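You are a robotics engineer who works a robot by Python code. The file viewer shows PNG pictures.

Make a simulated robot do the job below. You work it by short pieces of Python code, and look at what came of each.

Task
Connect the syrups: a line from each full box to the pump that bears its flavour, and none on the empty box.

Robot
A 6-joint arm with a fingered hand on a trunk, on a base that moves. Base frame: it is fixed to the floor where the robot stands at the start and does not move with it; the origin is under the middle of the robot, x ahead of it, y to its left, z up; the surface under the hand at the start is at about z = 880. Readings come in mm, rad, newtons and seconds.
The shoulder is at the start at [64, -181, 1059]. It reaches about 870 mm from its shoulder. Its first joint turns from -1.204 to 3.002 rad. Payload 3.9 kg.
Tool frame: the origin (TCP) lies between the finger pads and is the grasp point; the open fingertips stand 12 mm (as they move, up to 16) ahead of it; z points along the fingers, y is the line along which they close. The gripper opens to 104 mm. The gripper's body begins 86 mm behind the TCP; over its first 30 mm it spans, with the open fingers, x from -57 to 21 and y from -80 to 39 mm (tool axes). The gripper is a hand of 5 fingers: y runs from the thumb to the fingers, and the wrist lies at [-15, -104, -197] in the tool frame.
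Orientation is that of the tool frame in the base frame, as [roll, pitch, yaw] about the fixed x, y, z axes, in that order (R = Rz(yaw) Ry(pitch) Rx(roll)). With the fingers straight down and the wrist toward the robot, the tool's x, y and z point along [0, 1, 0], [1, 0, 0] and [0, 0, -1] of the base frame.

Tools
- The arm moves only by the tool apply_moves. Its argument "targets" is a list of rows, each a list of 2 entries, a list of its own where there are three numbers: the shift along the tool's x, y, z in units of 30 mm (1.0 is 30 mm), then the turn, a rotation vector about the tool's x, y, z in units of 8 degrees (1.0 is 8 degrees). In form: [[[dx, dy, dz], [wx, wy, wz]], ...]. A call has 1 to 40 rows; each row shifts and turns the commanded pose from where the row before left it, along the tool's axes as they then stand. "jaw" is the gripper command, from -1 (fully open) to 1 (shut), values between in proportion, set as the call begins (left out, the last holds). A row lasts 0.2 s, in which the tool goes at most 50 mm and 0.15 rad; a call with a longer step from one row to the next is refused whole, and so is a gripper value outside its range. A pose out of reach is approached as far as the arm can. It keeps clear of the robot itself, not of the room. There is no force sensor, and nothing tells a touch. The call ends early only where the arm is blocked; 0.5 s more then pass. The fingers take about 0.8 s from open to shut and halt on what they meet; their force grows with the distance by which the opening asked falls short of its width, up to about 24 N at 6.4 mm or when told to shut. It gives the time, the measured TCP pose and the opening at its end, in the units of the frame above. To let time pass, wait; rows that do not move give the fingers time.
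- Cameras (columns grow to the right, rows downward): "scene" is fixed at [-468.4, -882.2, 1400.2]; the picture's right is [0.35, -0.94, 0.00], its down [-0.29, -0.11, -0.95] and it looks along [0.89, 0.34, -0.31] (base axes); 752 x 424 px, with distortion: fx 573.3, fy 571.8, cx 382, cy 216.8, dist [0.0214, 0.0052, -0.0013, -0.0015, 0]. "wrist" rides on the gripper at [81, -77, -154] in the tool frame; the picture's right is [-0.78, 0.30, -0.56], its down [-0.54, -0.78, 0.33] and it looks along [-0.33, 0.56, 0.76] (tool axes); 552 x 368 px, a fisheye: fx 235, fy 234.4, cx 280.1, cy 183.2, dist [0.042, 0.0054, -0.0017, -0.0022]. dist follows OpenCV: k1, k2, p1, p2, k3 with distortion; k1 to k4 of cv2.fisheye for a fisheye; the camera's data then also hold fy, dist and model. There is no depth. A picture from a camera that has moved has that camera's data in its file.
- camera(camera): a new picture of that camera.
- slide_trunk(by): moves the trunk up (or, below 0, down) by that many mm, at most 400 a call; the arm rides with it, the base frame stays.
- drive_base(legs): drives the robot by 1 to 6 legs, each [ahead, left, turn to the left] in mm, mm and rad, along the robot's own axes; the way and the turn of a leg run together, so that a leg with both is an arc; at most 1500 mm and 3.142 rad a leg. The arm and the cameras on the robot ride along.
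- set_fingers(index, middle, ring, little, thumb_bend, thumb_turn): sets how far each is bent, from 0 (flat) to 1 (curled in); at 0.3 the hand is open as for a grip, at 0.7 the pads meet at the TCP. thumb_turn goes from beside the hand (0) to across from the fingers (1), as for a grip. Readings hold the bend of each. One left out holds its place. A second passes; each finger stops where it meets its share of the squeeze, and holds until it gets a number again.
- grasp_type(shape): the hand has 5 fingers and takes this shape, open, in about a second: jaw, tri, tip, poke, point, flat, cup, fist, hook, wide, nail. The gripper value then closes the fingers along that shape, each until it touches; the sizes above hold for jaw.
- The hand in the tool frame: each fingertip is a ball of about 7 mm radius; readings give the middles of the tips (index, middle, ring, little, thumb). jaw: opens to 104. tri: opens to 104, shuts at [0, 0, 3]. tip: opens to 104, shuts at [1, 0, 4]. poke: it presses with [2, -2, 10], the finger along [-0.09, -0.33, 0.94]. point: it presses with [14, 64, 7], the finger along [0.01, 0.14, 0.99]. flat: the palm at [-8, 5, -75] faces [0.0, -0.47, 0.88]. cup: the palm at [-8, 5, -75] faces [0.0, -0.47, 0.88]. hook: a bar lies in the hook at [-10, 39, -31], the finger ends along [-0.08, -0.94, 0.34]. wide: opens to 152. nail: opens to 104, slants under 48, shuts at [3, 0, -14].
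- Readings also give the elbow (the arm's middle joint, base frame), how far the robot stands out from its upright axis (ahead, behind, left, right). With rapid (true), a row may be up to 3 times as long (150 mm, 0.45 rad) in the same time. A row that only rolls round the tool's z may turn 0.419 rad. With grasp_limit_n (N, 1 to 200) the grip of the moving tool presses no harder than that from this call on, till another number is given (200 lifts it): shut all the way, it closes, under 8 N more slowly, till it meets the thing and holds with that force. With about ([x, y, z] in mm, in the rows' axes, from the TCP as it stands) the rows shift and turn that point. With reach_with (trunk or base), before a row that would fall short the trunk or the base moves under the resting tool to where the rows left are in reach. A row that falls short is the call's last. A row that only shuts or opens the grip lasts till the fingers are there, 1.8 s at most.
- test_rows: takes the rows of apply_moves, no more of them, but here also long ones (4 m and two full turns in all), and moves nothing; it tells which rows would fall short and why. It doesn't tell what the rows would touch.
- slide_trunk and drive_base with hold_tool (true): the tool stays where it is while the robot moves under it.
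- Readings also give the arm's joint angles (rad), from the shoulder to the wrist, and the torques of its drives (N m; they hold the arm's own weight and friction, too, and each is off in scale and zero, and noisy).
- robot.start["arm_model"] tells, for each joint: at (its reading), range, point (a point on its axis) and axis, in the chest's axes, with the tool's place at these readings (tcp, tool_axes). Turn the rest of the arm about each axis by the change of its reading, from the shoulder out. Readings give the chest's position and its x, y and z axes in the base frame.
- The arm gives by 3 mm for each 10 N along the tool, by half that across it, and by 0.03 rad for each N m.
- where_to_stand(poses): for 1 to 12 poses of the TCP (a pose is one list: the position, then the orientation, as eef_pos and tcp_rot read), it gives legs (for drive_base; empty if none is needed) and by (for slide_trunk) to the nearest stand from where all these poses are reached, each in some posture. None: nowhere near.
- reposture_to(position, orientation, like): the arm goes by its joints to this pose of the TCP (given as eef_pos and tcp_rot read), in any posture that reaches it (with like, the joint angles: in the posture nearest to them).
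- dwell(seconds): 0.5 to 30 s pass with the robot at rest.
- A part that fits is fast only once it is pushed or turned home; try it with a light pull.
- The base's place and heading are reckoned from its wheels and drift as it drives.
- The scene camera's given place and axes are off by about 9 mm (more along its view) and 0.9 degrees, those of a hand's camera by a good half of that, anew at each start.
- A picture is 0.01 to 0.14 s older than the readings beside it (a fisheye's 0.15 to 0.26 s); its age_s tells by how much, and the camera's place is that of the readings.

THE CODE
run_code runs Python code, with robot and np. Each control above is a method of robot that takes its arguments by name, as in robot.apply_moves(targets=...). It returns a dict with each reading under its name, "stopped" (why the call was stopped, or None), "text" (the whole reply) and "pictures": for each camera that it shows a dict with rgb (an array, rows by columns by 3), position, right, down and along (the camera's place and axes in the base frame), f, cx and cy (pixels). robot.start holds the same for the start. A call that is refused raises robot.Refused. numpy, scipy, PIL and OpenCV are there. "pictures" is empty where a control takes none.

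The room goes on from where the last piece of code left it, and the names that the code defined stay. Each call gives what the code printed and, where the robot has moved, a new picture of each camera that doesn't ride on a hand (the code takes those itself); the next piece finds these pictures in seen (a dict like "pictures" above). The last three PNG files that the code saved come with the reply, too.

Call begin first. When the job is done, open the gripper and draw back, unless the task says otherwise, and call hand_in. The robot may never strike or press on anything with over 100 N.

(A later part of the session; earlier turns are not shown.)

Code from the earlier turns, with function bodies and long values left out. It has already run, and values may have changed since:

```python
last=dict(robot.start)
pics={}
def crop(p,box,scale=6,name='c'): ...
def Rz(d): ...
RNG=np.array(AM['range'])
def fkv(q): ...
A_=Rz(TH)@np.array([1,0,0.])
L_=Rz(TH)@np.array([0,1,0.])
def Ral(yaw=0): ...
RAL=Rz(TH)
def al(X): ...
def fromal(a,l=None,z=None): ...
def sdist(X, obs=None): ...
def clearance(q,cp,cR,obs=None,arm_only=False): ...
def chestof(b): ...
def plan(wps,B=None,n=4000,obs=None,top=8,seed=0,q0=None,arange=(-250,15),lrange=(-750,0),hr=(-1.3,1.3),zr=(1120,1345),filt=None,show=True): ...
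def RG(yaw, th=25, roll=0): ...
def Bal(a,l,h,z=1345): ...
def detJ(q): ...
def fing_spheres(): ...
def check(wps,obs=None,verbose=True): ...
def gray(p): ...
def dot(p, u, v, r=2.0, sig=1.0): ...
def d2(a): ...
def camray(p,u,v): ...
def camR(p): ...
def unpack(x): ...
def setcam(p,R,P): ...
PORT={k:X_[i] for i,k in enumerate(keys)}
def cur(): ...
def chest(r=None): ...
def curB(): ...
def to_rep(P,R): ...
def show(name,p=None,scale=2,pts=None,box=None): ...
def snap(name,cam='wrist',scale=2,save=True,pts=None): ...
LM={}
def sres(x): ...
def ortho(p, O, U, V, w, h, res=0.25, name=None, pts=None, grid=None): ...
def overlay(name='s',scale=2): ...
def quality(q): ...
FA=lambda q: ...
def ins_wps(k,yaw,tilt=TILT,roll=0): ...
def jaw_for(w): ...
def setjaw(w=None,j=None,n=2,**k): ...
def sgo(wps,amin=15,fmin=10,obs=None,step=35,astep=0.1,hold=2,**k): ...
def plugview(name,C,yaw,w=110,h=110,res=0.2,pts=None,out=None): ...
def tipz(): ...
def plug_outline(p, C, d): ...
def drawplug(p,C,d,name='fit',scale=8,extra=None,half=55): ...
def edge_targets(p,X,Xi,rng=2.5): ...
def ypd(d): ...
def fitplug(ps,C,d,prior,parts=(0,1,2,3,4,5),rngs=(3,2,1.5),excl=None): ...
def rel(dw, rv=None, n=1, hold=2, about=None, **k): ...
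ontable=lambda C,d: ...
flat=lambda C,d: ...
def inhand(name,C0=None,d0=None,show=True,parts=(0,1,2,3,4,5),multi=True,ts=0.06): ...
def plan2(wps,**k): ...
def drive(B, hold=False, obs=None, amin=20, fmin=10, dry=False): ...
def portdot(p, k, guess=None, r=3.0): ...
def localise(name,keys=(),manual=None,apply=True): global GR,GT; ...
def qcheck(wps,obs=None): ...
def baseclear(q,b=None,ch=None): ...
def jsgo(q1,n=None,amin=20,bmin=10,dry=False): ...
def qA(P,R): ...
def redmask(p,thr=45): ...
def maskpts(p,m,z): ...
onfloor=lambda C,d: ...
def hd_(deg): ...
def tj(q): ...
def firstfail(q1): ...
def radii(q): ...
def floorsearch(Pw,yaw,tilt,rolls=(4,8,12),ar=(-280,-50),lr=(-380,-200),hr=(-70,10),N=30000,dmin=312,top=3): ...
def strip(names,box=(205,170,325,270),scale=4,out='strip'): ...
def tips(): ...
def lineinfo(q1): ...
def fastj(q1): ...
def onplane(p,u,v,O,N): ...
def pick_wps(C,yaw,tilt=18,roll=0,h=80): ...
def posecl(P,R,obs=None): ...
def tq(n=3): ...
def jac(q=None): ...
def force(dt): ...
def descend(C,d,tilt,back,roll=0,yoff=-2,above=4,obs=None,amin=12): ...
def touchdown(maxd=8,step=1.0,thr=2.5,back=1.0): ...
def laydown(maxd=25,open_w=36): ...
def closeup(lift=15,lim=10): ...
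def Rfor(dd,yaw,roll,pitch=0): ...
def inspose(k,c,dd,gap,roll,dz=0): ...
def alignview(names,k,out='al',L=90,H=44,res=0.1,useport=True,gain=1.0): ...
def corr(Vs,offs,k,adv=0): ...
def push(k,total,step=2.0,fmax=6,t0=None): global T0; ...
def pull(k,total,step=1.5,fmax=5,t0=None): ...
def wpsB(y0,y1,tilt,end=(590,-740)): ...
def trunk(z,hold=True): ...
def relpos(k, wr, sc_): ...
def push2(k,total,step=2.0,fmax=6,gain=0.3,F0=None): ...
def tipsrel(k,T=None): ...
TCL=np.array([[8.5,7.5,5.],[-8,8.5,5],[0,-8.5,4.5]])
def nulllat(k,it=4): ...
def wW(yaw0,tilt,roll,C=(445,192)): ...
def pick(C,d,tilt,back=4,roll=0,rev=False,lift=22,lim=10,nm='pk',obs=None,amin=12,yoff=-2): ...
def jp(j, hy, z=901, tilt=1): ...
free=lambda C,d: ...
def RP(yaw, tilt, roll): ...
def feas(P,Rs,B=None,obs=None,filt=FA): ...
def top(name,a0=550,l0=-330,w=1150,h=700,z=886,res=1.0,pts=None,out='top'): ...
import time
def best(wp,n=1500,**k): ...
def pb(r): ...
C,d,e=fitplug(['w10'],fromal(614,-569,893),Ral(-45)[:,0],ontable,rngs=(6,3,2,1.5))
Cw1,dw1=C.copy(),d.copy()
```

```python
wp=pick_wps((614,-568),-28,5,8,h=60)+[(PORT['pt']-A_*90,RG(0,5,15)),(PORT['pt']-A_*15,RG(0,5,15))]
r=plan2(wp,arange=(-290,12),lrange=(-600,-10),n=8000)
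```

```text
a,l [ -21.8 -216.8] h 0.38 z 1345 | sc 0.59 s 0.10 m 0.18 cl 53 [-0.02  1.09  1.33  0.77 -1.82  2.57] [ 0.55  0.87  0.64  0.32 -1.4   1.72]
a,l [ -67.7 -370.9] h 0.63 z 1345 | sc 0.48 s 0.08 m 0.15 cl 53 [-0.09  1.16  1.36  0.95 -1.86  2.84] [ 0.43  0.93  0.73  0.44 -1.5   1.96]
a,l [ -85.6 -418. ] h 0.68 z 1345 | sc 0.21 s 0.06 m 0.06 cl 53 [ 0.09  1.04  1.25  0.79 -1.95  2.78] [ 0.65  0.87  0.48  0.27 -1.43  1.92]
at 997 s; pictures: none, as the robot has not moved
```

```python
def refine(wp,B0,n=1500,sig=(25,70,0.15,15),amax=12,top=3,lr=(-600,-10),obs=None):
    rs=np.random.RandomState(2);B=np.array(B0)+rs.normal(0,1,(n,4))*sig;Aal=np.c_[B[:,:2],np.zeros(n)]@RAL
    Aal[:,0]=Aal[:,0].clip(-290,amax);Aal[:,1]=Aal[:,1].clip(*lr);B[:,:2]=(Aal@RAL.T)[:,:2];B[:,3]=B[:,3].clip(1120,1345)
    return plan(wp,B=B,n=n*4,top=top,filt=FA,obs=obs)
wp=pick_wps((614,-568),-28,5,8,h=50)+[(PORT['pt']-A_*90,RG(0,5,15)),(PORT['pt']-A_*15,RG(0,5,15))]
r=refine(wp,Bal(12,-163,0.2));print()
r=refine(wp,Bal(12,-300,-0.1));print()
r=refine(wp[:3],Bal(12,-300,-0.1));print()
```

```text
a,l [  12.  -173.3] h 0.29 z 1345 | sc 0.70 s 0.12 m 0.21 cl 53 [-0.04  1.07  1.37  0.72 -1.8   2.52] [ 0.46  0.87  0.79  0.37 -1.43  1.71]
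a,l [  12.  -164.2] h 0.29 z 1345 | sc 0.70 s 0.11 m 0.23 cl 53 [-0.04  1.07  1.35  0.73 -1.78  2.5 ] [ 0.48  0.87  0.75  0.36 -1.41  1.68]
a,l [   3.9 -172.9] h 0.30 z 1340 | sc 0.68 s 0.12 m 0.20 cl 53 [ 0.    1.05  1.33  0.7  -1.81  2.49] [ 0.53  0.86  0.71  0.33 -1.42  1.67]

a,l [  12.  -179.4] h 0.14 z 1345 | sc 0.39 s 0.08 m 0.11 cl 47 [ 0.39  0.72  1.16  0.21 -1.9   2.21] [ 0.83  0.64  0.47  0.04 -1.33  1.59]
a,l [ -13.3 -286.5] h 0.42 z 1336 | sc 0.32 s 0.09 m 0.09 cl 53 [-0.04  1.06  1.49  0.8  -1.92  2.74] [ 0.33  0.89  1.01  0.45 -1.59  1.94]
a,l [  12.  -262.4] h -0.00 z 1345 | sc 0.30 s 0.05 m 0.09 cl 45 [ 0.64  0.34  1.03 -0.2  -1.92  2.13] [ 1.03  0.35  0.3  -0.22 -1.3   1.69]

a,l [  12.  -242.7] h -0.17 z 1345 | sc 0.82 s 0.14 m 0.24 cl 41 [ 0.83  0.18  0.74 -0.36 -1.77  2.07] [ 0.83  0.17  0.71 -0.36 -1.73  2.09]
a,l [  12.  -258.1] h -0.19 z 1343 | sc 0.82 s 0.14 m 0.24 cl 42 [ 0.85  0.13  0.73 -0.39 -1.77  2.09] [ 0.85  0.13  0.69 -0.39 -1.74  2.1 ]
a,l [  12.  -275.8] h -0.19 z 1345 | sc 0.80 s 0.14 m 0.23 cl 44 [ 0.86  0.09  0.72 -0.41 -1.77  2.11] [ 0.86  0.09  0.68 -0.41 -1.74  2.13]
at 997 s; pictures: none, as the robot has not moved
```

```python
ok=sgo([(fromal(600,-570,1020),RG(162,0,0)),(fromal(500,-600,1180),RG(140,0,0))],step=30,astep=0.08)
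print(last['joint angles'])
Bn=Bal(12,-170,0.29)
wp=[(fromal(590,-600,1060),RG(-28,5,8))]+pick_wps((614,-568),-28,5,8,h=50)
r=plan(wp,B=Bn,n=300,filt=FA)
wp=[(fromal(620,-640,1100),RG(-10,10,8))]+pick_wps((614,-568),-28,5,8,h=50)
r=plan(wp,B=Bn,n=300,filt=FA)
drive(Bn,dry=True)
```

```text
IK FAIL at [ 523.1 -593.1 1143.1] [-0.2   1.79  0.    1.94  1.6  -0.67  0.16]
 chk ok False s 0.02 m 0.58 arm {'pumps': 51} fing {} [ 0.    1.48  1.91  1.45 -0.96  0.06]
NOT MOVED
[0.613, 0.67, 0.0, 0.995, 1.044, -1.306, -0.939]
none at step 0 of 10 [ 590. -600. 1060.]
none at step 0 of 12 [ 620. -640. 1100.]
 drive chk s 0.20 m 0.70 {'tonic': -8, 'lemon': -22, 'empty': 53, 'pumps': -5, 'tubes': 41, 'plate': 51} {'table': 46, 'tonic': -5, 'lemon': -16, 'pumps': -1, 'tubes': 46} tcp end [ 728.1 -263.4  942.7] [ 0.61  0.67  0.99  1.04 -1.31 -0.94]
NOT DRIVEN
at 997 s; pictures: none, as the robot has not moved
```

```python
ok=sgo([(fromal(600,-560,1030),RG(160,0,0))],step=30,astep=0.08)
def jpath(qs,B,N=25,obs=None):
    qs=[np.array(q,float) for q in qs]
    cp,cR=chestof(np.array(B)[None]);cp=cp[0];cR=cR[0]
    for q0,q1 in zip(qs[:-1],qs[1:]):
        q=q0+(q1-q0)*np.linspace(0,1,N)[:,None]
        c={k:int(v.min()) for k,v in clearance(q,np.tile(cp,(N,1)),np.tile(cR,(N,1,1)),obs).items()};s,m=quality(q)
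        p,R=fkv(q)[:2];p=p@cR.T+cp;R=cR@R;F=fing_spheres()
        f={k:int((v-F[:,3]).min()) for k,v in sdist(np.einsum('nij,kj->nki',R,F[:,:3])+p[:,None],obs).items()}
        dj=detJ(q);T=al(p)
        print(' seg',{k:v for k,v in c.items() if v<70},'f',{k:v for k,v in f.items() if v<60},'s %.2f m %.2f'%(s.min(),m.min()),'det',dj.min().round(2),dj.max().round(2),'end',T[-1].round(),'zmin',T[:,2].min().round())
def Q(*a): return np.array([a[0],a[1],0,a[2],a[3],a[4],a[5]])
qc=np.array(last['joint angles']);print(qc)
qT=Q(0.85,0.3,1.6,0.0,-1.5,0.8)
qH=Q(-0.04,1.07,1.37,0.72,-1.8,2.52)
jpath([qc,qT],curB())
for qT2 in (Q(0.85,0.3,1.6,0.0,-1.5,2.0),Q(0.7,0.6,1.3,0.3,-1.3,2.2),Q(0.5,0.9,1.1,0.5,-1.2,2.2)):
    jpath([qT,qT2,qH],Bn)
```

```text
chk ok True s 0.20 m 0.57 arm {'pumps': 51} fing {} [ 0.56  0.77  1.33  1.09 -1.43 -0.65]
 at [ 599.6 -560.9 1031. ] err [-0.4 -0.9  1. ] rot err deg [ 0.1  0.3 -0.1] w 40.3
[ 0.6  0.8  0.   1.3  1.1 -1.4 -0.6]
 seg {} f {} s 0.26 m 0.51 det -1.17 -0.92 end [ 621. -409. 1251.] zmin 1035.0
 seg {'lemon': 68, 'empty': 7} f {'empty': -29} s 0.43 m 0.51 det -1.17 -1.17 end [ 774.  -98. 1284.] zmin 1248.0
 seg {'lemon': -14, 'empty': 7, 'pumps': 10, 'tubes': 44, 'plate': 56} f {'table': 42, 'tonic': 55, 'lemon': -5, 'empty': -16, 'pumps': -7, 'tubes': 40, 'plate': 59} s 0.14 m 0.21 det -1.17 -0.48 end [ 615. -567.  948.] zmin 946.0
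 seg {'lemon': 52, 'empty': 4, 'plate': 36} f {'part': 39, 'empty': -28} s 0.34 m 0.51 det -1.17 -1.05 end [ 842. -242. 1143.] zmin 1143.0
 seg {'lemon': 35, 'pumps': -11, 'tubes': 1, 'plate': 10} f {'table': 43, 'part': 39, 'lemon': 44, 'pumps': -35, 'tubes': -3, 'plate': 0} s 0.14 m 0.21 det -1.05 -0.48 end [ 615. -567.  948.] zmin 947.0
 seg {'part': 69, 'lemon': 50, 'empty': 5, 'pumps': 31, 'tubes': -31, 'plate': -23} f {'part': 48, 'empty': -28, 'pumps': 21, 'tubes': -27, 'plate': -44} s 0.22 m 0.51 det -1.17 -0.68 end [ 834. -452. 1063.] zmin 1063.0
 seg {'pumps': -9, 'tubes': -39, 'plate': -7} f {'table': 46, 'part': 53, 'pumps': -38, 'tubes': -41, 'plate': -41} s 0.14 m 0.21 det -0.68 -0.48 end [ 615. -567.  948.] zmin 948.0
at 998 s; pictures: scene
```

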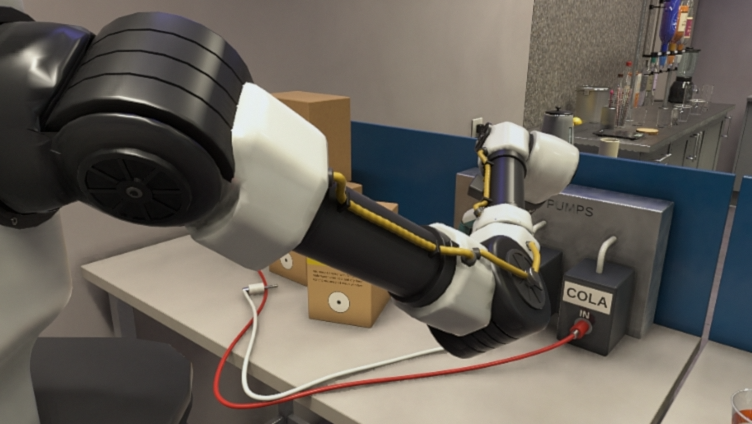

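```python
def qvalid(q,B,obs=None,amin=30,fmin=25,smin=0.1,mmin=0.12):
    q=np.atleast_2d(q);N=len(q);cp,cR=chestof(np.tile(np.array(B),(N,1)))
    c=np.min(list(clearance(q,cp,cR,obs).values()),0);s,m=quality(q)
    p,R=fkv(q)[:2];p=np.einsum('nij,nj->ni',cR,p)+cp;R=cR@R;F=fing_spheres()
    f=np.min([(v-F[:,3]).min(1) for v in sdist(np.einsum('nij,kj->nki',R,F[:,:3])+p[:,None],obs).values()],0)
    return (c>=amin)&(f>=fmin)&(s>=smin)&(m>=mmin)&(detJ(q)<0)&(q[:,1]>-0.12)
def segok(a,b,B,**k):
    n=max(2,int(np.abs(b-a).max()/0.03)+1);return qvalid(a+(b-a)*np.linspace(0,1,n+1)[1:,None],B,**k).all()
def rrt(q0,q1,B,it=1500,seed=0,**k):
    q0=np.array(q0,float);q1=np.array(q1,float);rs=np.random.RandomState(seed)
    if not qvalid(q1,B,**k)[0]: print('goal invalid');return None
    if segok(q0,q1,B,**k):return [q0,q1]
    lo=np.minimum(q0,q1)-0.7;hi=np.maximum(q0,q1)+0.7;lo=np.maximum(lo,RNG[:,0]);hi=np.minimum(hi,RNG[:,1]);W=np.array([2,2,0,1.5,1,1,0.5])
    Ta=[[q0],[-1]];Tb=[[q1],[-1]];sw=False;path=None
    for i in range(it):
        x=rs.uniform(lo,hi);j=np.argmin((((np.array(Ta[0])-x)*W)**2).sum(1));a=Ta[0][j];dd=x-a;y=a+dd*min(1,rs.uniform(0.1,0.5)/np.abs(dd).max())
        if segok(a,y,B,**k):
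            Ta[0].append(y);Ta[1].append(j);jb=np.argmin((((np.array(Tb[0])-y)*W)**2).sum(1))
            if segok(y,Tb[0][jb],B,**k):
                def tr(T,j):
                    o=[]
                    while j>=0:o.append(T[0][j]);j=T[1][j]
                    return o
                path=tr(Ta,len(Ta[0])-1)[::-1]+tr(Tb,jb)
                if sw:path=path[::-1]
                break
        Ta,Tb=Tb,Ta;sw=not sw
    if path is None:print('rrt failed');return None
    for i in range(60):
        L=len(path)
        if L<3:break
        i0,i1=sorted(rs.choice(L-1,2,replace=False));a=path[i0]+(path[i0+1]-path[i0])*rs.rand();b=path[i1]+(path[i1+1]-path[i1])*rs.rand()
        if segok(a,b,B,**k):path=path[:i0+1]+[a,b]+path[i1+1:]
    out=[path[0]];i=0
    while i<len(path)-1:
        j=len(path)-1
        while j>i+1 and not segok(path[i],path[j],B,**k):j-=1
        out.append(path[j]);i=j
    return out
qT=Q(0.55,0.2,2.0,0.0,-1.6,1.5)
jpath([qc,qT],curB());jpath([qT,qT],Bn)
t0=time.time();pth=rrt(qT,qH,Bn,amin=35,fmin=30);print(time.time()-t0)
if pth: 
    for q in pth:print(q.round(2))
    jpath(pth,Bn)
```

```text
 seg {} f {'lemon': 45} s 0.26 m 0.41 det -1.01 -0.78 end [ 522. -384. 1211.] zmin 1035.0
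 seg {'empty': -18} f {'empty': -38} s 0.34 m 0.41 det -0.78 -0.78 end [ 654.  -71. 1209.] zmin 1209.0
rrt failed
7.038234710693359
at 998 s; pictures: none, as the robot has not moved
```

```python
def travelq(B0,B1,qa,qb,n=3000,seed=0,amin=70,**k):
    rs=np.random.RandomState(seed);qm=(np.array(qa)+np.array(qb))/2
    q=qm+rs.normal(0,1,(n,7))*[0.4,0.4,0,0.4,0.5,0.3,0.8];q=q.clip(RNG[:,0],RNG[:,1]);ok=np.ones(n,bool)
    mid=np.array([B1[0],B1[1],B0[2],B0[3]])
    for B in [B0+(mid-B0)*t for t in np.linspace(0,1,7)]+[mid+(np.array(B1)-mid)*t for t in (0.33,0.66,1)]:
        ok[ok]=qvalid(q[ok],B,amin=amin,fmin=amin,smin=0.22,mmin=0.3,**k)
    q=q[ok];W=np.array([2,2,0,1.5,1,1,0.3]);c=np.linalg.norm((q-qa)*W,axis=1)+np.linalg.norm((q-qb)*W,axis=1)
    return q[np.argsort(c)]
qs=travelq(curB(),Bn,qc,qH);print(len(qs))
for qT in qs[:3]:
    print(qT.round(2));p1=rrt(qc,qT,curB(),amin=40,fmin=35,it=300);p2=rrt(qT,qH,Bn,amin=35,fmin=30,it=300)
    if p1 and p2:
        jpath(p1,curB());jpath(p2,Bn);break
```

```text
41
[ 0.9  0.8  0.   1.3  0.8 -1.7  0.1]
rrt failed
[ 0.8  0.8  0.   1.4  0.3 -1.6  0.9]
 seg {} f {} s 0.26 m 0.46 det -0.92 -0.81 end [ 686. -648. 1220.] zmin 1035.0
 seg {} f {'plate': 32} s 0.18 m 0.45 det -0.81 -0.55 end [ 764. -476. 1165.] zmin 1165.0
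 seg {'plate': 66} f {'tubes': 52, 'plate': 30} s 0.15 m 0.39 det -0.55 -0.47 end [ 736. -530. 1137.] zmin 1137.0
 seg {'tubes': 68, 'plate': 62} f {'tubes': 29, 'plate': 42} s 0.14 m 0.32 det -0.48 -0.47 end [ 712. -550. 1101.] zmin 1101.0
 seg {'tubes': 55, 'plate': 63} f {'pumps': 44, 'tubes': 29, 'plate': 54} s 0.14 m 0.27 det -0.48 -0.47 end [ 690. -561. 1067.] zmin 1067.0
 seg {'pumps': 60, 'tubes': 54, 'plate': 56} f {'pumps': 30, 'tubes': 38} s 0.14 m 0.24 det -0.47 -0.47 end [ 666. -560. 1018.] zmin 1018.0
 seg {'pumps': 59, 'tubes': 49, 'plate': 54} f {'table': 46, 'pumps': 38} s 0.14 m 0.21 det -0.48 -0.47 end [ 615. -567.  948.] zmin 948.0
at 998 s; pictures: none, as the robot has not moved
```

```python
def runpath(p,amin=20):
    for q in p[1:]:
        if not jsgo(q,amin=amin):return False
    return True
LMS=['pt','bl','bt','pl','Ltfl','Ltfr','Ltbr','Ltbl','Lbfl','Lbfr','PCbr','PLbl']
def lsnap(name): return snap(name,'wrist',2,pts=np.array([LM[k] for k in LMS]))
ok=runpath(p1)
if ok: ok=drive(Bn)
lsnap('w11');
```

```text
jchk {} s 0.26 m 0.46 det -0.92 -0.81 tcp end [ 684.6 -646.4 1217.3] zmin 1032.0
 at [ 686.  -648.5 1216.6] [0.757, 0.803, 0.0, 1.445, 0.283, -1.555, 0.873] None []
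 drive chk s 0.26 m 0.45 {} {} tcp end [ 793.2 -347.5 1220.9] [ 0.76  0.8   1.45  0.28 -1.55  0.87]
 base [  13.  -159.3] 0.287 tcp [ 800.6 -338.8 1216. ] stop None w 40.3
at 1006 s; pictures: scene, w11.png
```

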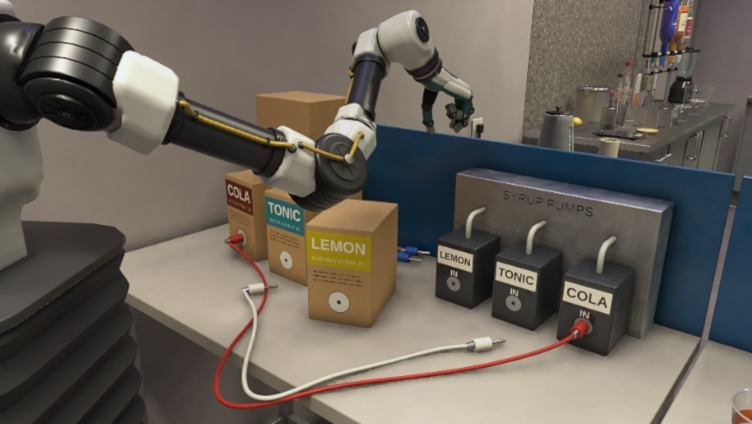

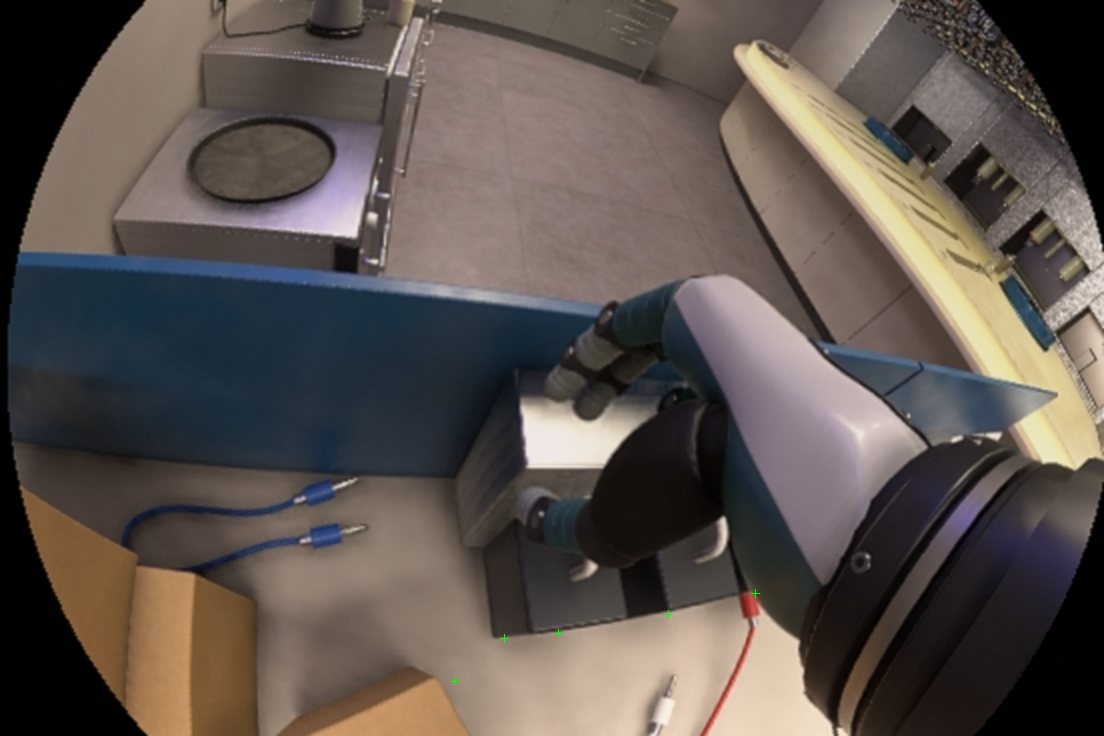

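```python
LM['w1']=Cw1;LM['rBj']=LM['pc']-A_*42
crop(pics['w11'],(190,290,400,368),7,'c1')
localise('w11',manual={'Ltbr':(434,678),'PLbl':(493,637),'w1':(661,712),'rBj':(754,629)})
print(al([*curB()[:2],0]),curB()[2],al(cur()[0]))
ortho('w11',fromal(830,-200,893),-L_,-A_,500,240,res=0.4,name='top',grid=50);
```

```text
localise base shift [ -4.6 -20.5   0. ] yaw 0.71 tcp shift [ -2.4 -10.8   0. ] res px [[-0.0, -0.0], [-0.1, 0.3], [0.2, -0.4], [0.0, 0.1]]
[   8.4 -179.8    0. ] 0.29970950626525833 [ 798.2 -349.6 1216. ]
at 1006 s; pictures: c1.png, top.png
```

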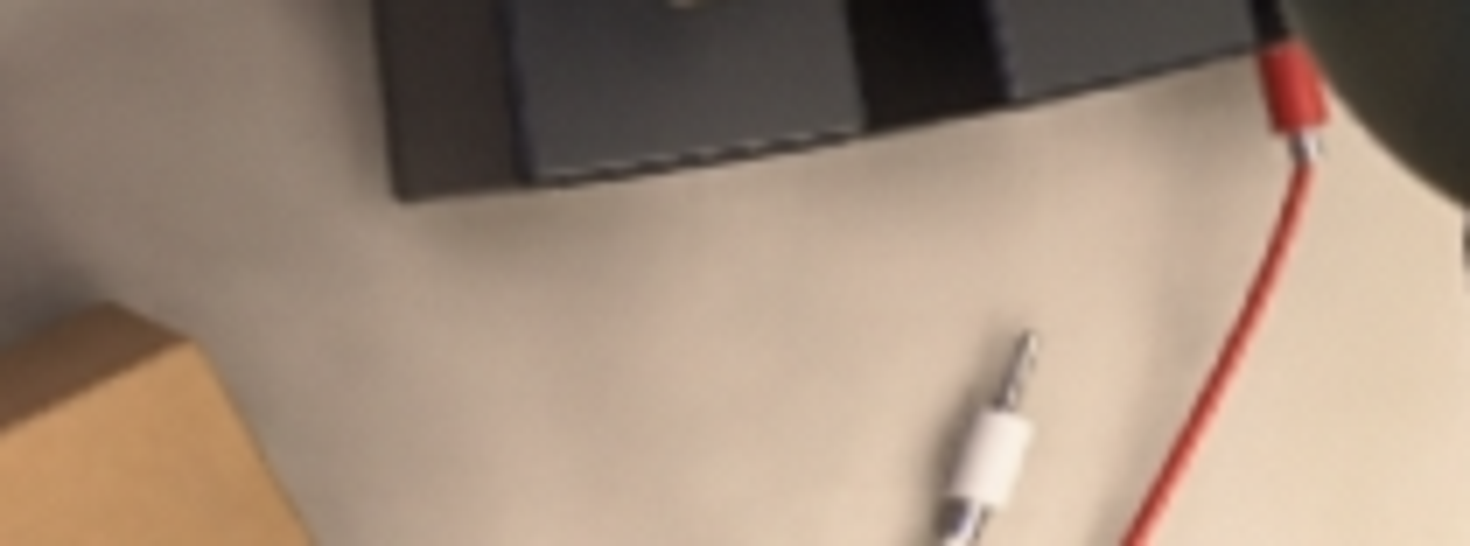

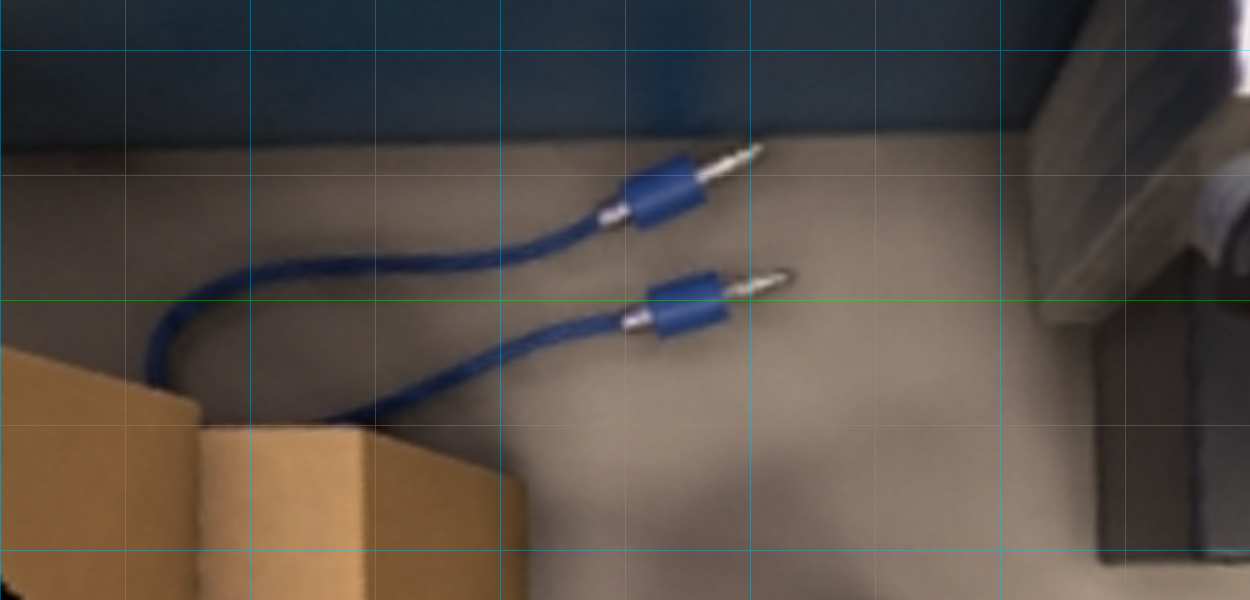

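```python
pics['blueA']=pics['w11']
wp=pick_wps((614,-568),-28,5,8,h=55)+[(PORT['pt']-A_*90,RG(0,5,15)),(PORT['pt']-A_*15,RG(0,5,15))]
r=plan(wp,B=curB(),n=300,filt=FA);qH=r[0][1]
p2=None
for sd in range(4):
    p2=rrt(last['joint angles'],qH,curB(),amin=35,fmin=28,it=400,seed=sd,smin=0.09)
    if p2:break
if p2:
    jpath(p2,curB());runpath(p2)
lsnap('w12');
```

```text
a,l [   8.4 -179.8] h 0.30 z 1349 | sc 0.69 s 0.13 m 0.20 cl 53 [-0.03  1.06  1.37  0.72 -1.81  2.52] [ 0.47  0.86  0.76  0.36 -1.42  1.71]
 seg {} f {'plate': 30} s 0.13 m 0.38 det -0.81 -0.42 end [ 736. -590. 1157.] zmin 1155.0
 seg {} f {'tubes': 35, 'plate': 53} s 0.13 m 0.30 det -0.46 -0.42 end [ 706. -597. 1083.] zmin 1083.0
 seg {'pumps': 64, 'tubes': 53, 'plate': 62} f {'table': 49, 'pumps': 30, 'tubes': 39} s 0.13 m 0.20 det -0.49 -0.46 end [ 614. -568.  950.] zmin 950.0
 jchk {'plate': 68} s 0.13 m 0.38 det -0.81 -0.42 tcp end [ 738.7 -590.6 1153.2] zmin 1152.0
 at [ 742.8 -591.9 1149.7] [0.379, 1.127, 0.0, 1.286, 0.239, -1.628, 1.257] None []
 jchk {'tubes': 65, 'plate': 74} s 0.12 m 0.30 det -0.46 -0.42 tcp end [ 708.8 -595.6 1079.6] zmin 1080.0
 at [ 709.9 -599.3 1076.6] [0.255, 1.087, 0.0, 1.26, 0.3, -1.714, 1.703] None []
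 jchk {'pumps': 60, 'tubes': 48, 'plate': 57} s 0.13 m 0.20 det -0.49 -0.47 tcp end [ 616.3 -566.7  946.7] zmin 947.0
 at [ 618.4 -570.4  943.9] [-0.024, 1.058, 0.0, 1.36, 0.709, -1.81, 2.522] None []
at 1014 s; pictures: scene, w12.png
```

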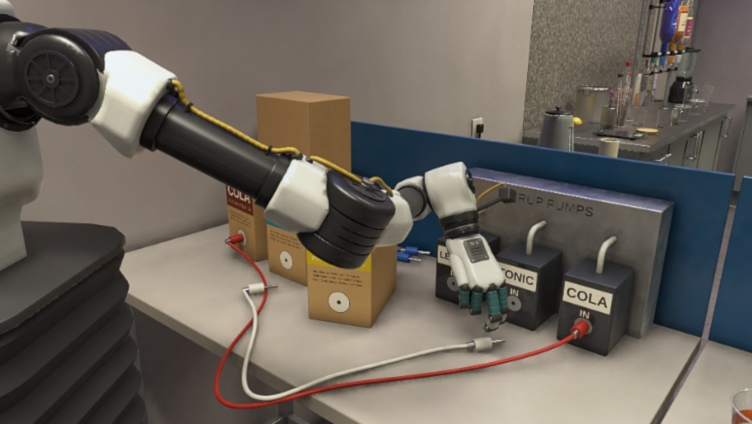

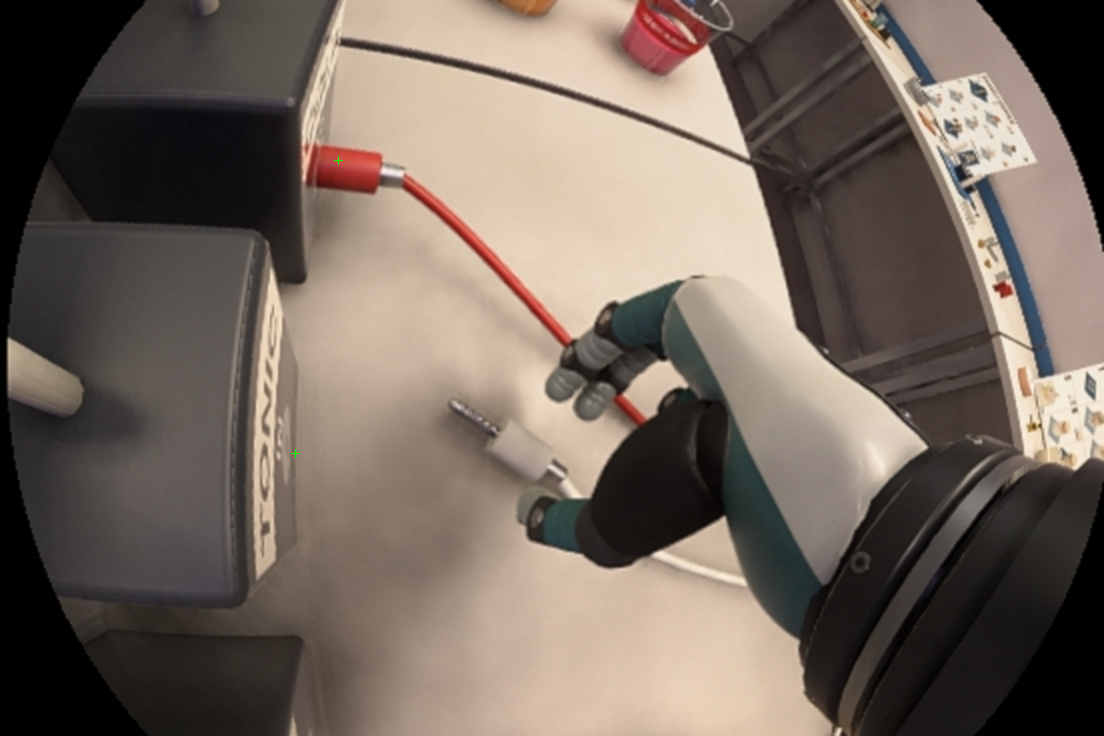

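```python
C,d,e=fitplug(['w12'],Cw1,dw1,ontable,rngs=(6,3,2,1.5));print(al(C),ypd(d),e)
drawplug('w12',C,d,'fit');
print(TCL)
```

```text
[ 613.9 -570.4  892.3] (-34.4, -0.1) 0.5
[[ 8.5  7.5  5. ]
 [-8.   8.5  5. ]
 [ 0.  -8.5  4.5]]
at 1014 s; pictures: fit.png
```

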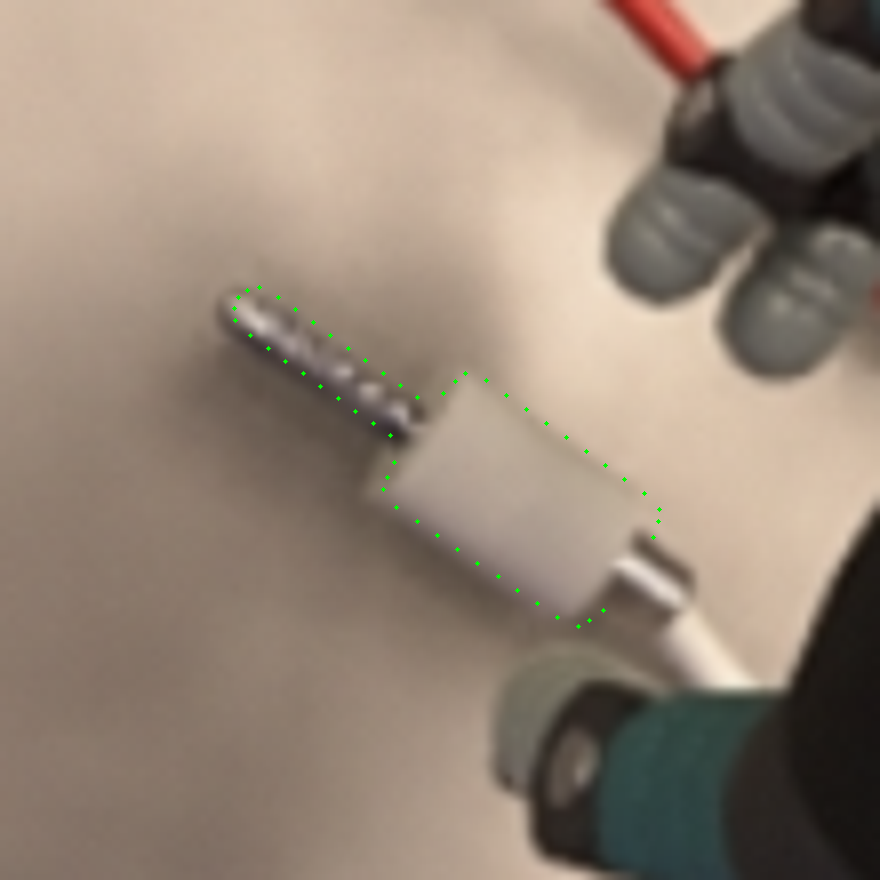

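```python
Cw1,dw1=C.copy(),d.copy()
for yaw in (-34,-30):
  for tilt,roll in [(3,0),(5,0),(3,3),(5,3),(5,8)]:
    print(yaw,tilt,roll,end=' ');plan([cur(),(C+[0,0,25],RG(yaw,tilt,roll)),(C+[0,0,1],RG(yaw,tilt,roll))],B=curB(),n=1,q0=last['joint angles'])
```

```text
-34 3 0 a,l [   8.4 -179.9] h 0.30 z 1349 | sc 0.45 s 0.16 m 0.12 cl 33 [ 0.02  1.02  1.31  0.67 -1.81  2.48] [ 0.33  0.77  0.89  0.24 -1.81  2.33]
-34 5 0 a,l [   8.4 -179.9] h 0.30 z 1349 | sc 0.46 s 0.16 m 0.12 cl 35 [ 0.02  1.02  1.31  0.67 -1.81  2.48] [ 0.29  0.77  0.94  0.24 -1.81  2.38]
-34 3 3 a,l [   8.4 -179.9] h 0.30 z 1349 | sc 0.50 s 0.16 m 0.14 cl 47 [ 0.02  1.02  1.31  0.67 -1.81  2.48] [ 0.27  0.81  0.96  0.34 -1.8   2.37]
-34 5 3 a,l [   8.4 -179.9] h 0.30 z 1349 | sc 0.53 s 0.16 m 0.14 cl 44 [ 0.02  1.02  1.31  0.67 -1.81  2.48] [ 0.23  0.81  1.01  0.34 -1.8   2.41]
-34 5 8 a,l [   8.4 -179.9] h 0.30 z 1349 | sc 0.70 s 0.16 m 0.20 cl 62 [ 0.02  1.02  1.31  0.67 -1.81  2.48] [ 0.13  0.88  1.11  0.51 -1.76  2.47]
-30 3 0 a,l [   8.4 -179.9] h 0.30 z 1349 | sc 0.50 s 0.16 m 0.13 cl 37 [ 0.02  1.02  1.31  0.67 -1.81  2.48] [ 0.28  0.78  0.96  0.25 -1.8   2.3 ]
-30 5 0 a,l [   8.4 -179.9] h 0.30 z 1349 | sc 0.52 s 0.16 m 0.14 cl 34 [ 0.02  1.02  1.31  0.67 -1.81  2.48] [ 0.24  0.78  1.01  0.25 -1.8   2.34]
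-30 3 3 a,l [   8.4 -179.9] h 0.30 z 1349 | sc 0.56 s 0.16 m 0.15 cl 46 [ 0.02  1.02  1.31  0.67 -1.81  2.48] [ 0.22  0.82  1.02  0.34 -1.79  2.33]
-30 5 3 a,l [   8.4 -179.9] h 0.30 z 1349 | sc 0.59 s 0.16 m 0.16 cl 44 [ 0.02  1.02  1.31  0.67 -1.81  2.48] [ 0.19  0.82  1.07  0.35 -1.78  2.38]
-30 5 8 a,l [   8.4 -179.9] h 0.30 z 1349 | sc 0.71 s 0.16 m 0.20 cl 62 [ 0.02  1.02  1.31  0.67 -1.81  2.48] [ 0.09  0.89  1.16  0.51 -1.73  2.44]
at 1014 s; pictures: none, as the robot has not moved
```

```python
setjaw(36,n=2)
ok=pick(Cw1,Ral(-33)[:,0],4,back=3,roll=2,lift=24,nm='pk')
TILT=4
c,dd=inhand('pk')
show('pk',scale=2)
```

```text
jaw w 36.9 [7.9, 23.7, 3.2] [-9.1, 23.7, 3.5] [1.5, -21.5, 2.1]
 chk ok True s 0.15 m 0.07 arm {'table': 42, 'lemon': 44, 'pumps': 27, 'tubes': 33} fing {'table': 1, 'apron': 35} [ 0.19  0.83  1.09  0.37 -1.85  2.42]
 at [ 609.8 -567.9  898.2] err [-0.5  2.5 -0.3] rot err deg [ 0.1 -0.   0.1] w 37.2
 plug moved/err [-0.1  1.4  0.6] [ 0.4 -1.1  0. ] 0.4
  down 1.0 F [-0.  -0.4 -0.3] z 897.6
  down 2.0 F [-0.  -0.1 -0.2] z 898.1
  down 3.0 F [0.  0.1 0. ] z 896.5
  down 4.0 F [-0.  -0.3 -0.5] z 895.5
  down 5.0 F [ 0.1 -0.3 -0.1] z 894.8
  down 6.0 F [-0.1 -0.2  0.7] z 893.1
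  down 7.0 F [ 0.4 -0.9  2.2] z 893.3
  down 8.0 F [-0.5 -0.3  3.3] z 893.2
 jaw w 20.8 [8.5, 16.1, 5.0] [-9.6, 17.1, 3.5] [0.0, -15.1, 1.7]
 jaw w 20.9 [7.7, 15.3, 2.0] [-10.0, 16.1, 2.6] [1.3, -15.1, 2.6]
 w 20.4 [8.1, 16.7, 2.6] [-9.1, 15.8, 3.4] [1.3, -15.1, 2.6]
 in hand C [-0.1 -1.1  3.9] tilt 4.0 side 6.3 tip [44.5  3.8  7. ] e 0.31 | world tip [ 647.7 -597.3  911. ] (-39.2, -0.5)
at 1032 s; pictures: scene, fit.png, pk.png
```

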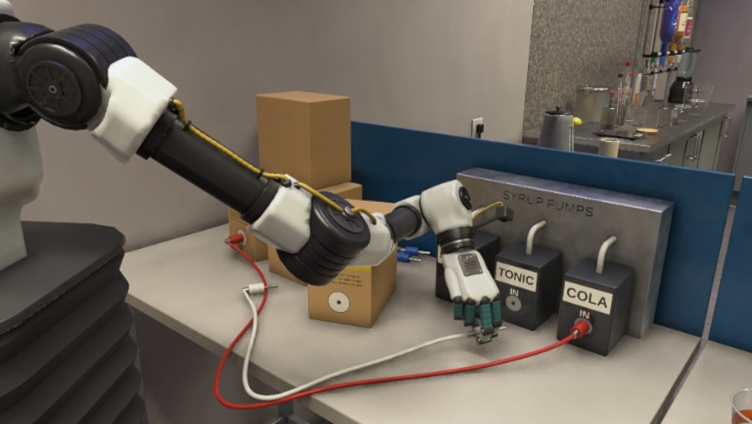

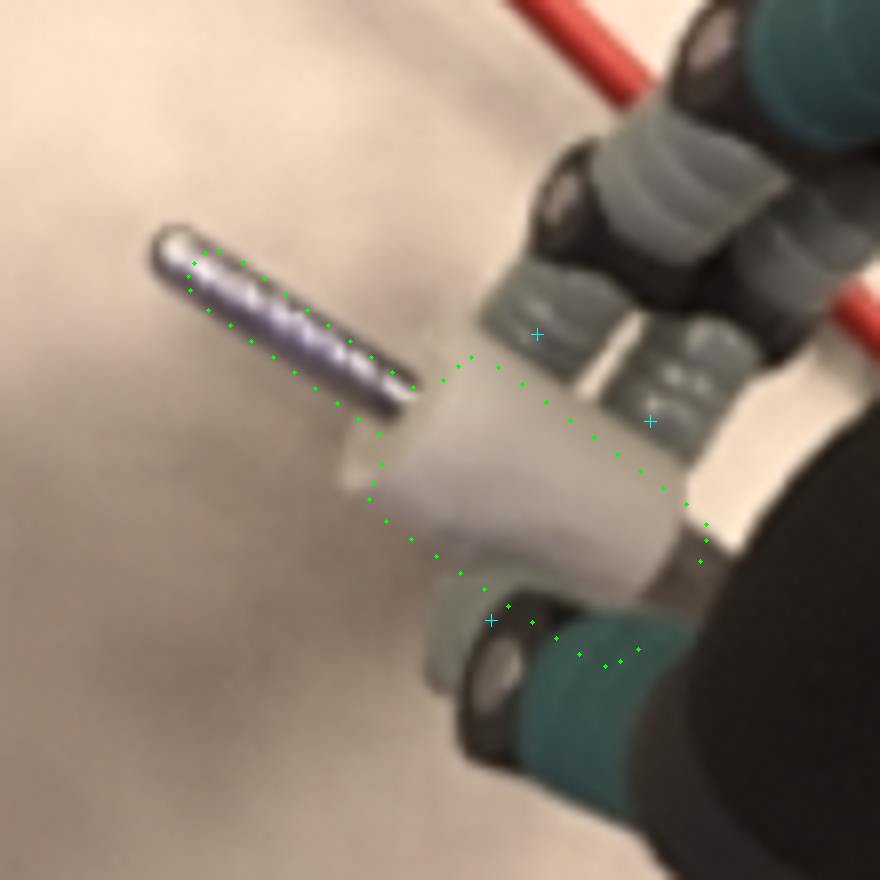

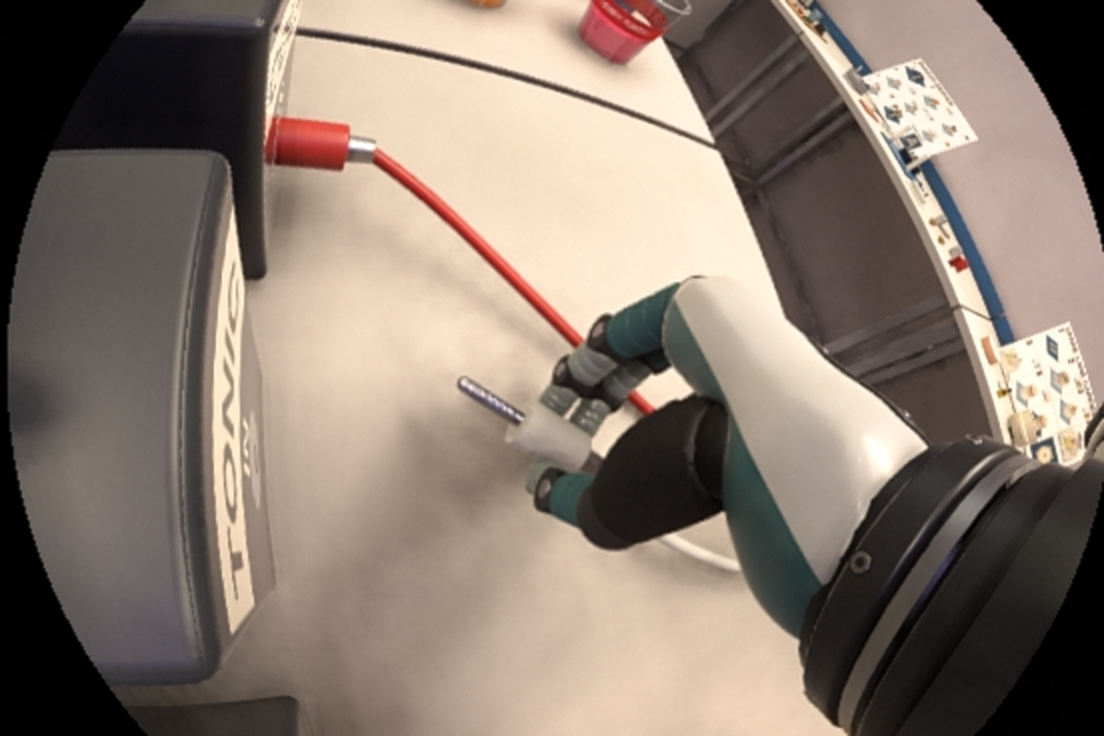

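```python
c,dd=inhand('pk',C0=np.array([4.,-1,3]),d0=dd)
for roll in (5,10,15,20,25,30):
    print(roll,end=' ');plan([cur(),inspose('pt',c,dd,45,roll),inspose('pt',c,dd,-30,roll)],B=curB(),n=1,q0=last['joint angles'])
    check([inspose('pt',c,dd,45,roll),inspose('pt',c,dd,-30,roll)])
```

```text
in hand C [ 5.5 -0.9 -0. ] tilt 2.2 side 2.3 tip [50.4  0.9  1.7] e 0.13 | world tip [ 653.8 -598.1  916.8] (-35.3, 1.5)
5 a,l [   8.4 -179.9] h 0.30 z 1348 | sc 0.50 s 0.15 m 0.14 cl 41 [ 0.21  0.85  1.09  0.39 -1.87  2.4 ] [ 0.47  0.8   0.78  0.14 -1.46  1.7 ]
 chk ok True s 0.16 m 0.12 arm {'table': 59, 'lemon': 44, 'pumps': 0, 'tubes': -8, 'plate': 12} fing {'table': 18, 'pumps': -1, 'tubes': 39} [ 0.42  0.81  0.85  0.16 -1.5   1.73]
10 a,l [   8.4 -179.9] h 0.30 z 1348 | sc 0.50 s 0.14 m 0.14 cl 51 [ 0.21  0.85  1.09  0.39 -1.87  2.4 ] [ 0.47  0.83  0.78  0.25 -1.45  1.68]
 chk ok True s 0.13 m 0.12 arm {'table': 59, 'lemon': 54, 'pumps': 0, 'tubes': -3, 'plate': 12} fing {'table': 18, 'pumps': -1, 'tubes': 39} [ 0.41  0.85  0.86  0.28 -1.49  1.71]
15 a,l [   8.4 -179.9] h 0.30 z 1348 | sc 0.49 s 0.12 m 0.14 cl 53 [ 0.21  0.85  1.09  0.39 -1.87  2.4 ] [ 0.47  0.86  0.77  0.36 -1.44  1.64]
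 chk ok True s 0.10 m 0.12 arm {'table': 59, 'lemon': 54, 'pumps': 0, 'tubes': 0, 'plate': 12} fing {'table': 18, 'pumps': -1, 'tubes': 39} [ 0.41  0.89  0.85  0.4  -1.47  1.68]
20 a,l [   8.4 -179.9] h 0.30 z 1348 | sc 0.48 s 0.10 m 0.14 cl 53 [ 0.21  0.85  1.09  0.39 -1.87  2.4 ] [ 0.49  0.89  0.73  0.47 -1.42  1.6 ]
 chk ok True s 0.06 m 0.12 arm {'table': 59, 'lemon': 54, 'pumps': 0, 'tubes': 2, 'plate': 12} fing {'table': 18, 'pumps': -1, 'tubes': 39} [ 0.42  0.92  0.82  0.51 -1.45  1.64]
25 a,l [   8.4 -179.9] h 0.30 z 1348 | sc 0.47 s 0.08 m 0.14 cl 53 [ 0.21  0.85  1.09  0.39 -1.87  2.4 ] [ 0.53  0.91  0.65  0.55 -1.4   1.53]
 chk ok True s 0.00 m 0.12 arm {'table': 57, 'lemon': 54, 'pumps': 0, 'tubes': 4, 'plate': 12} fing {'table': 18, 'pumps': -1, 'tubes': 39} [ 0.44  0.94  0.77  0.61 -1.43  1.59]
30 a,l [   8.4 -179.9] h 0.30 z 1348 | sc 0.30 s 0.05 m 0.14 cl 53 [ 0.21  0.85  1.09  0.39 -1.87  2.4 ] [ 0.64  0.92  0.5   0.59 -1.36  1.43]
 IK FAIL at [ 653.3 -565.2  926.5] [-1.15  1.97  0.    1.16  2.31 -0.6   1.73]
 chk ok False s 0.00 m 0.12 arm {'table': 52, 'lemon': 54, 'pumps': 43, 'tubes': 31} fing {'table': 18, 'pumps': -1, 'tubes': 39} [-1.02  1.84  1.29  1.98 -0.65  1.92]
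at 1032 s; pictures: fit.png
```

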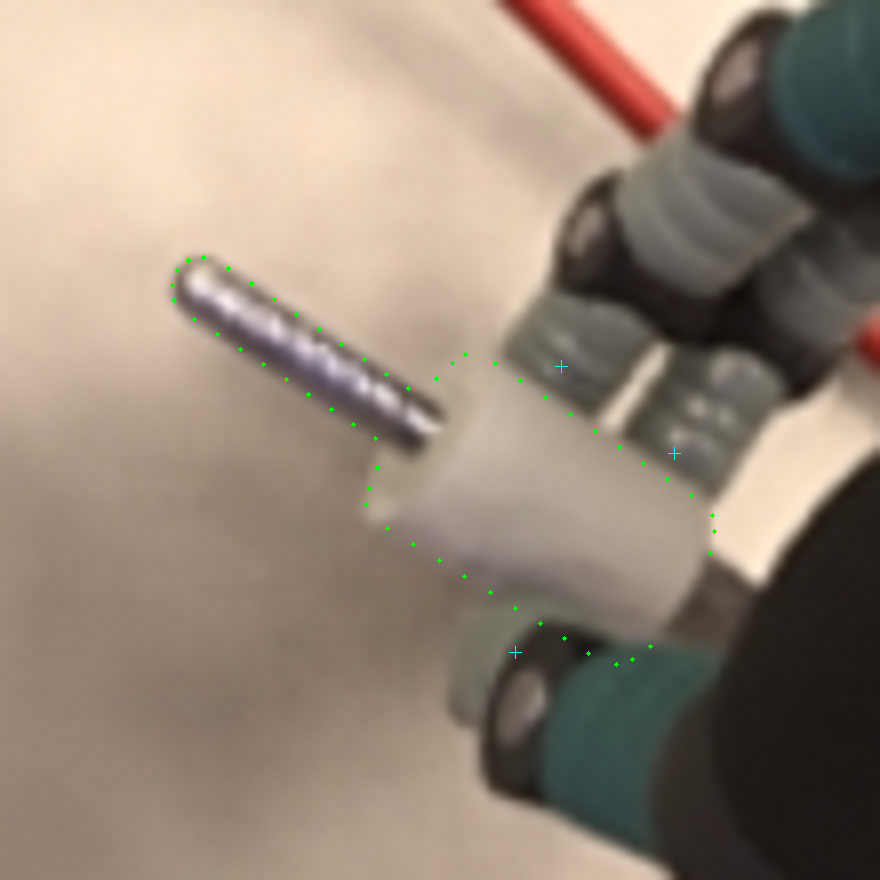

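```python
ROLL=12
ok=sgo([inspose('pt',c,dd,50,ROLL),inspose('pt',c,dd,22,ROLL)],step=8,astep=0.04,amin=10,fmin=5)
snap('aw','wrist',2);snap('as','scene',save=False)
c,dd=inhand('aw',C0=c,d0=dd,multi=False,show=False)
Vs=alignview(['aw','as'],'pt')
```

```text
chk ok True s 0.10 m 0.12 arm {'table': 59, 'lemon': 54, 'pumps': 43, 'tubes': 23} fing {'table': 18} [-0.05  1.06  1.3   0.65 -1.52  2.  ]
 at [ 651.6 -565.2  926. ] err [ 0.3  0.2 -0.8] rot err deg [-0.4  0.1  0.1] w 19.2
 in hand C [ 4.1 -0.3  4.3] tilt 2.2 side 3.4 tip [49.   2.3  6. ] e 0.31 | world tip [ 700.8 -564.6  921.8] (-0.9, -0.3)
aw V(down) [-0.   -0.96  0.28] hole [0. 0. 0.] 0.19
as V(down) [-0.   -0.74 -0.67] hole [0. 0. 0.] 0.19
at 1037 s; pictures: scene, aw.png, al.png
```

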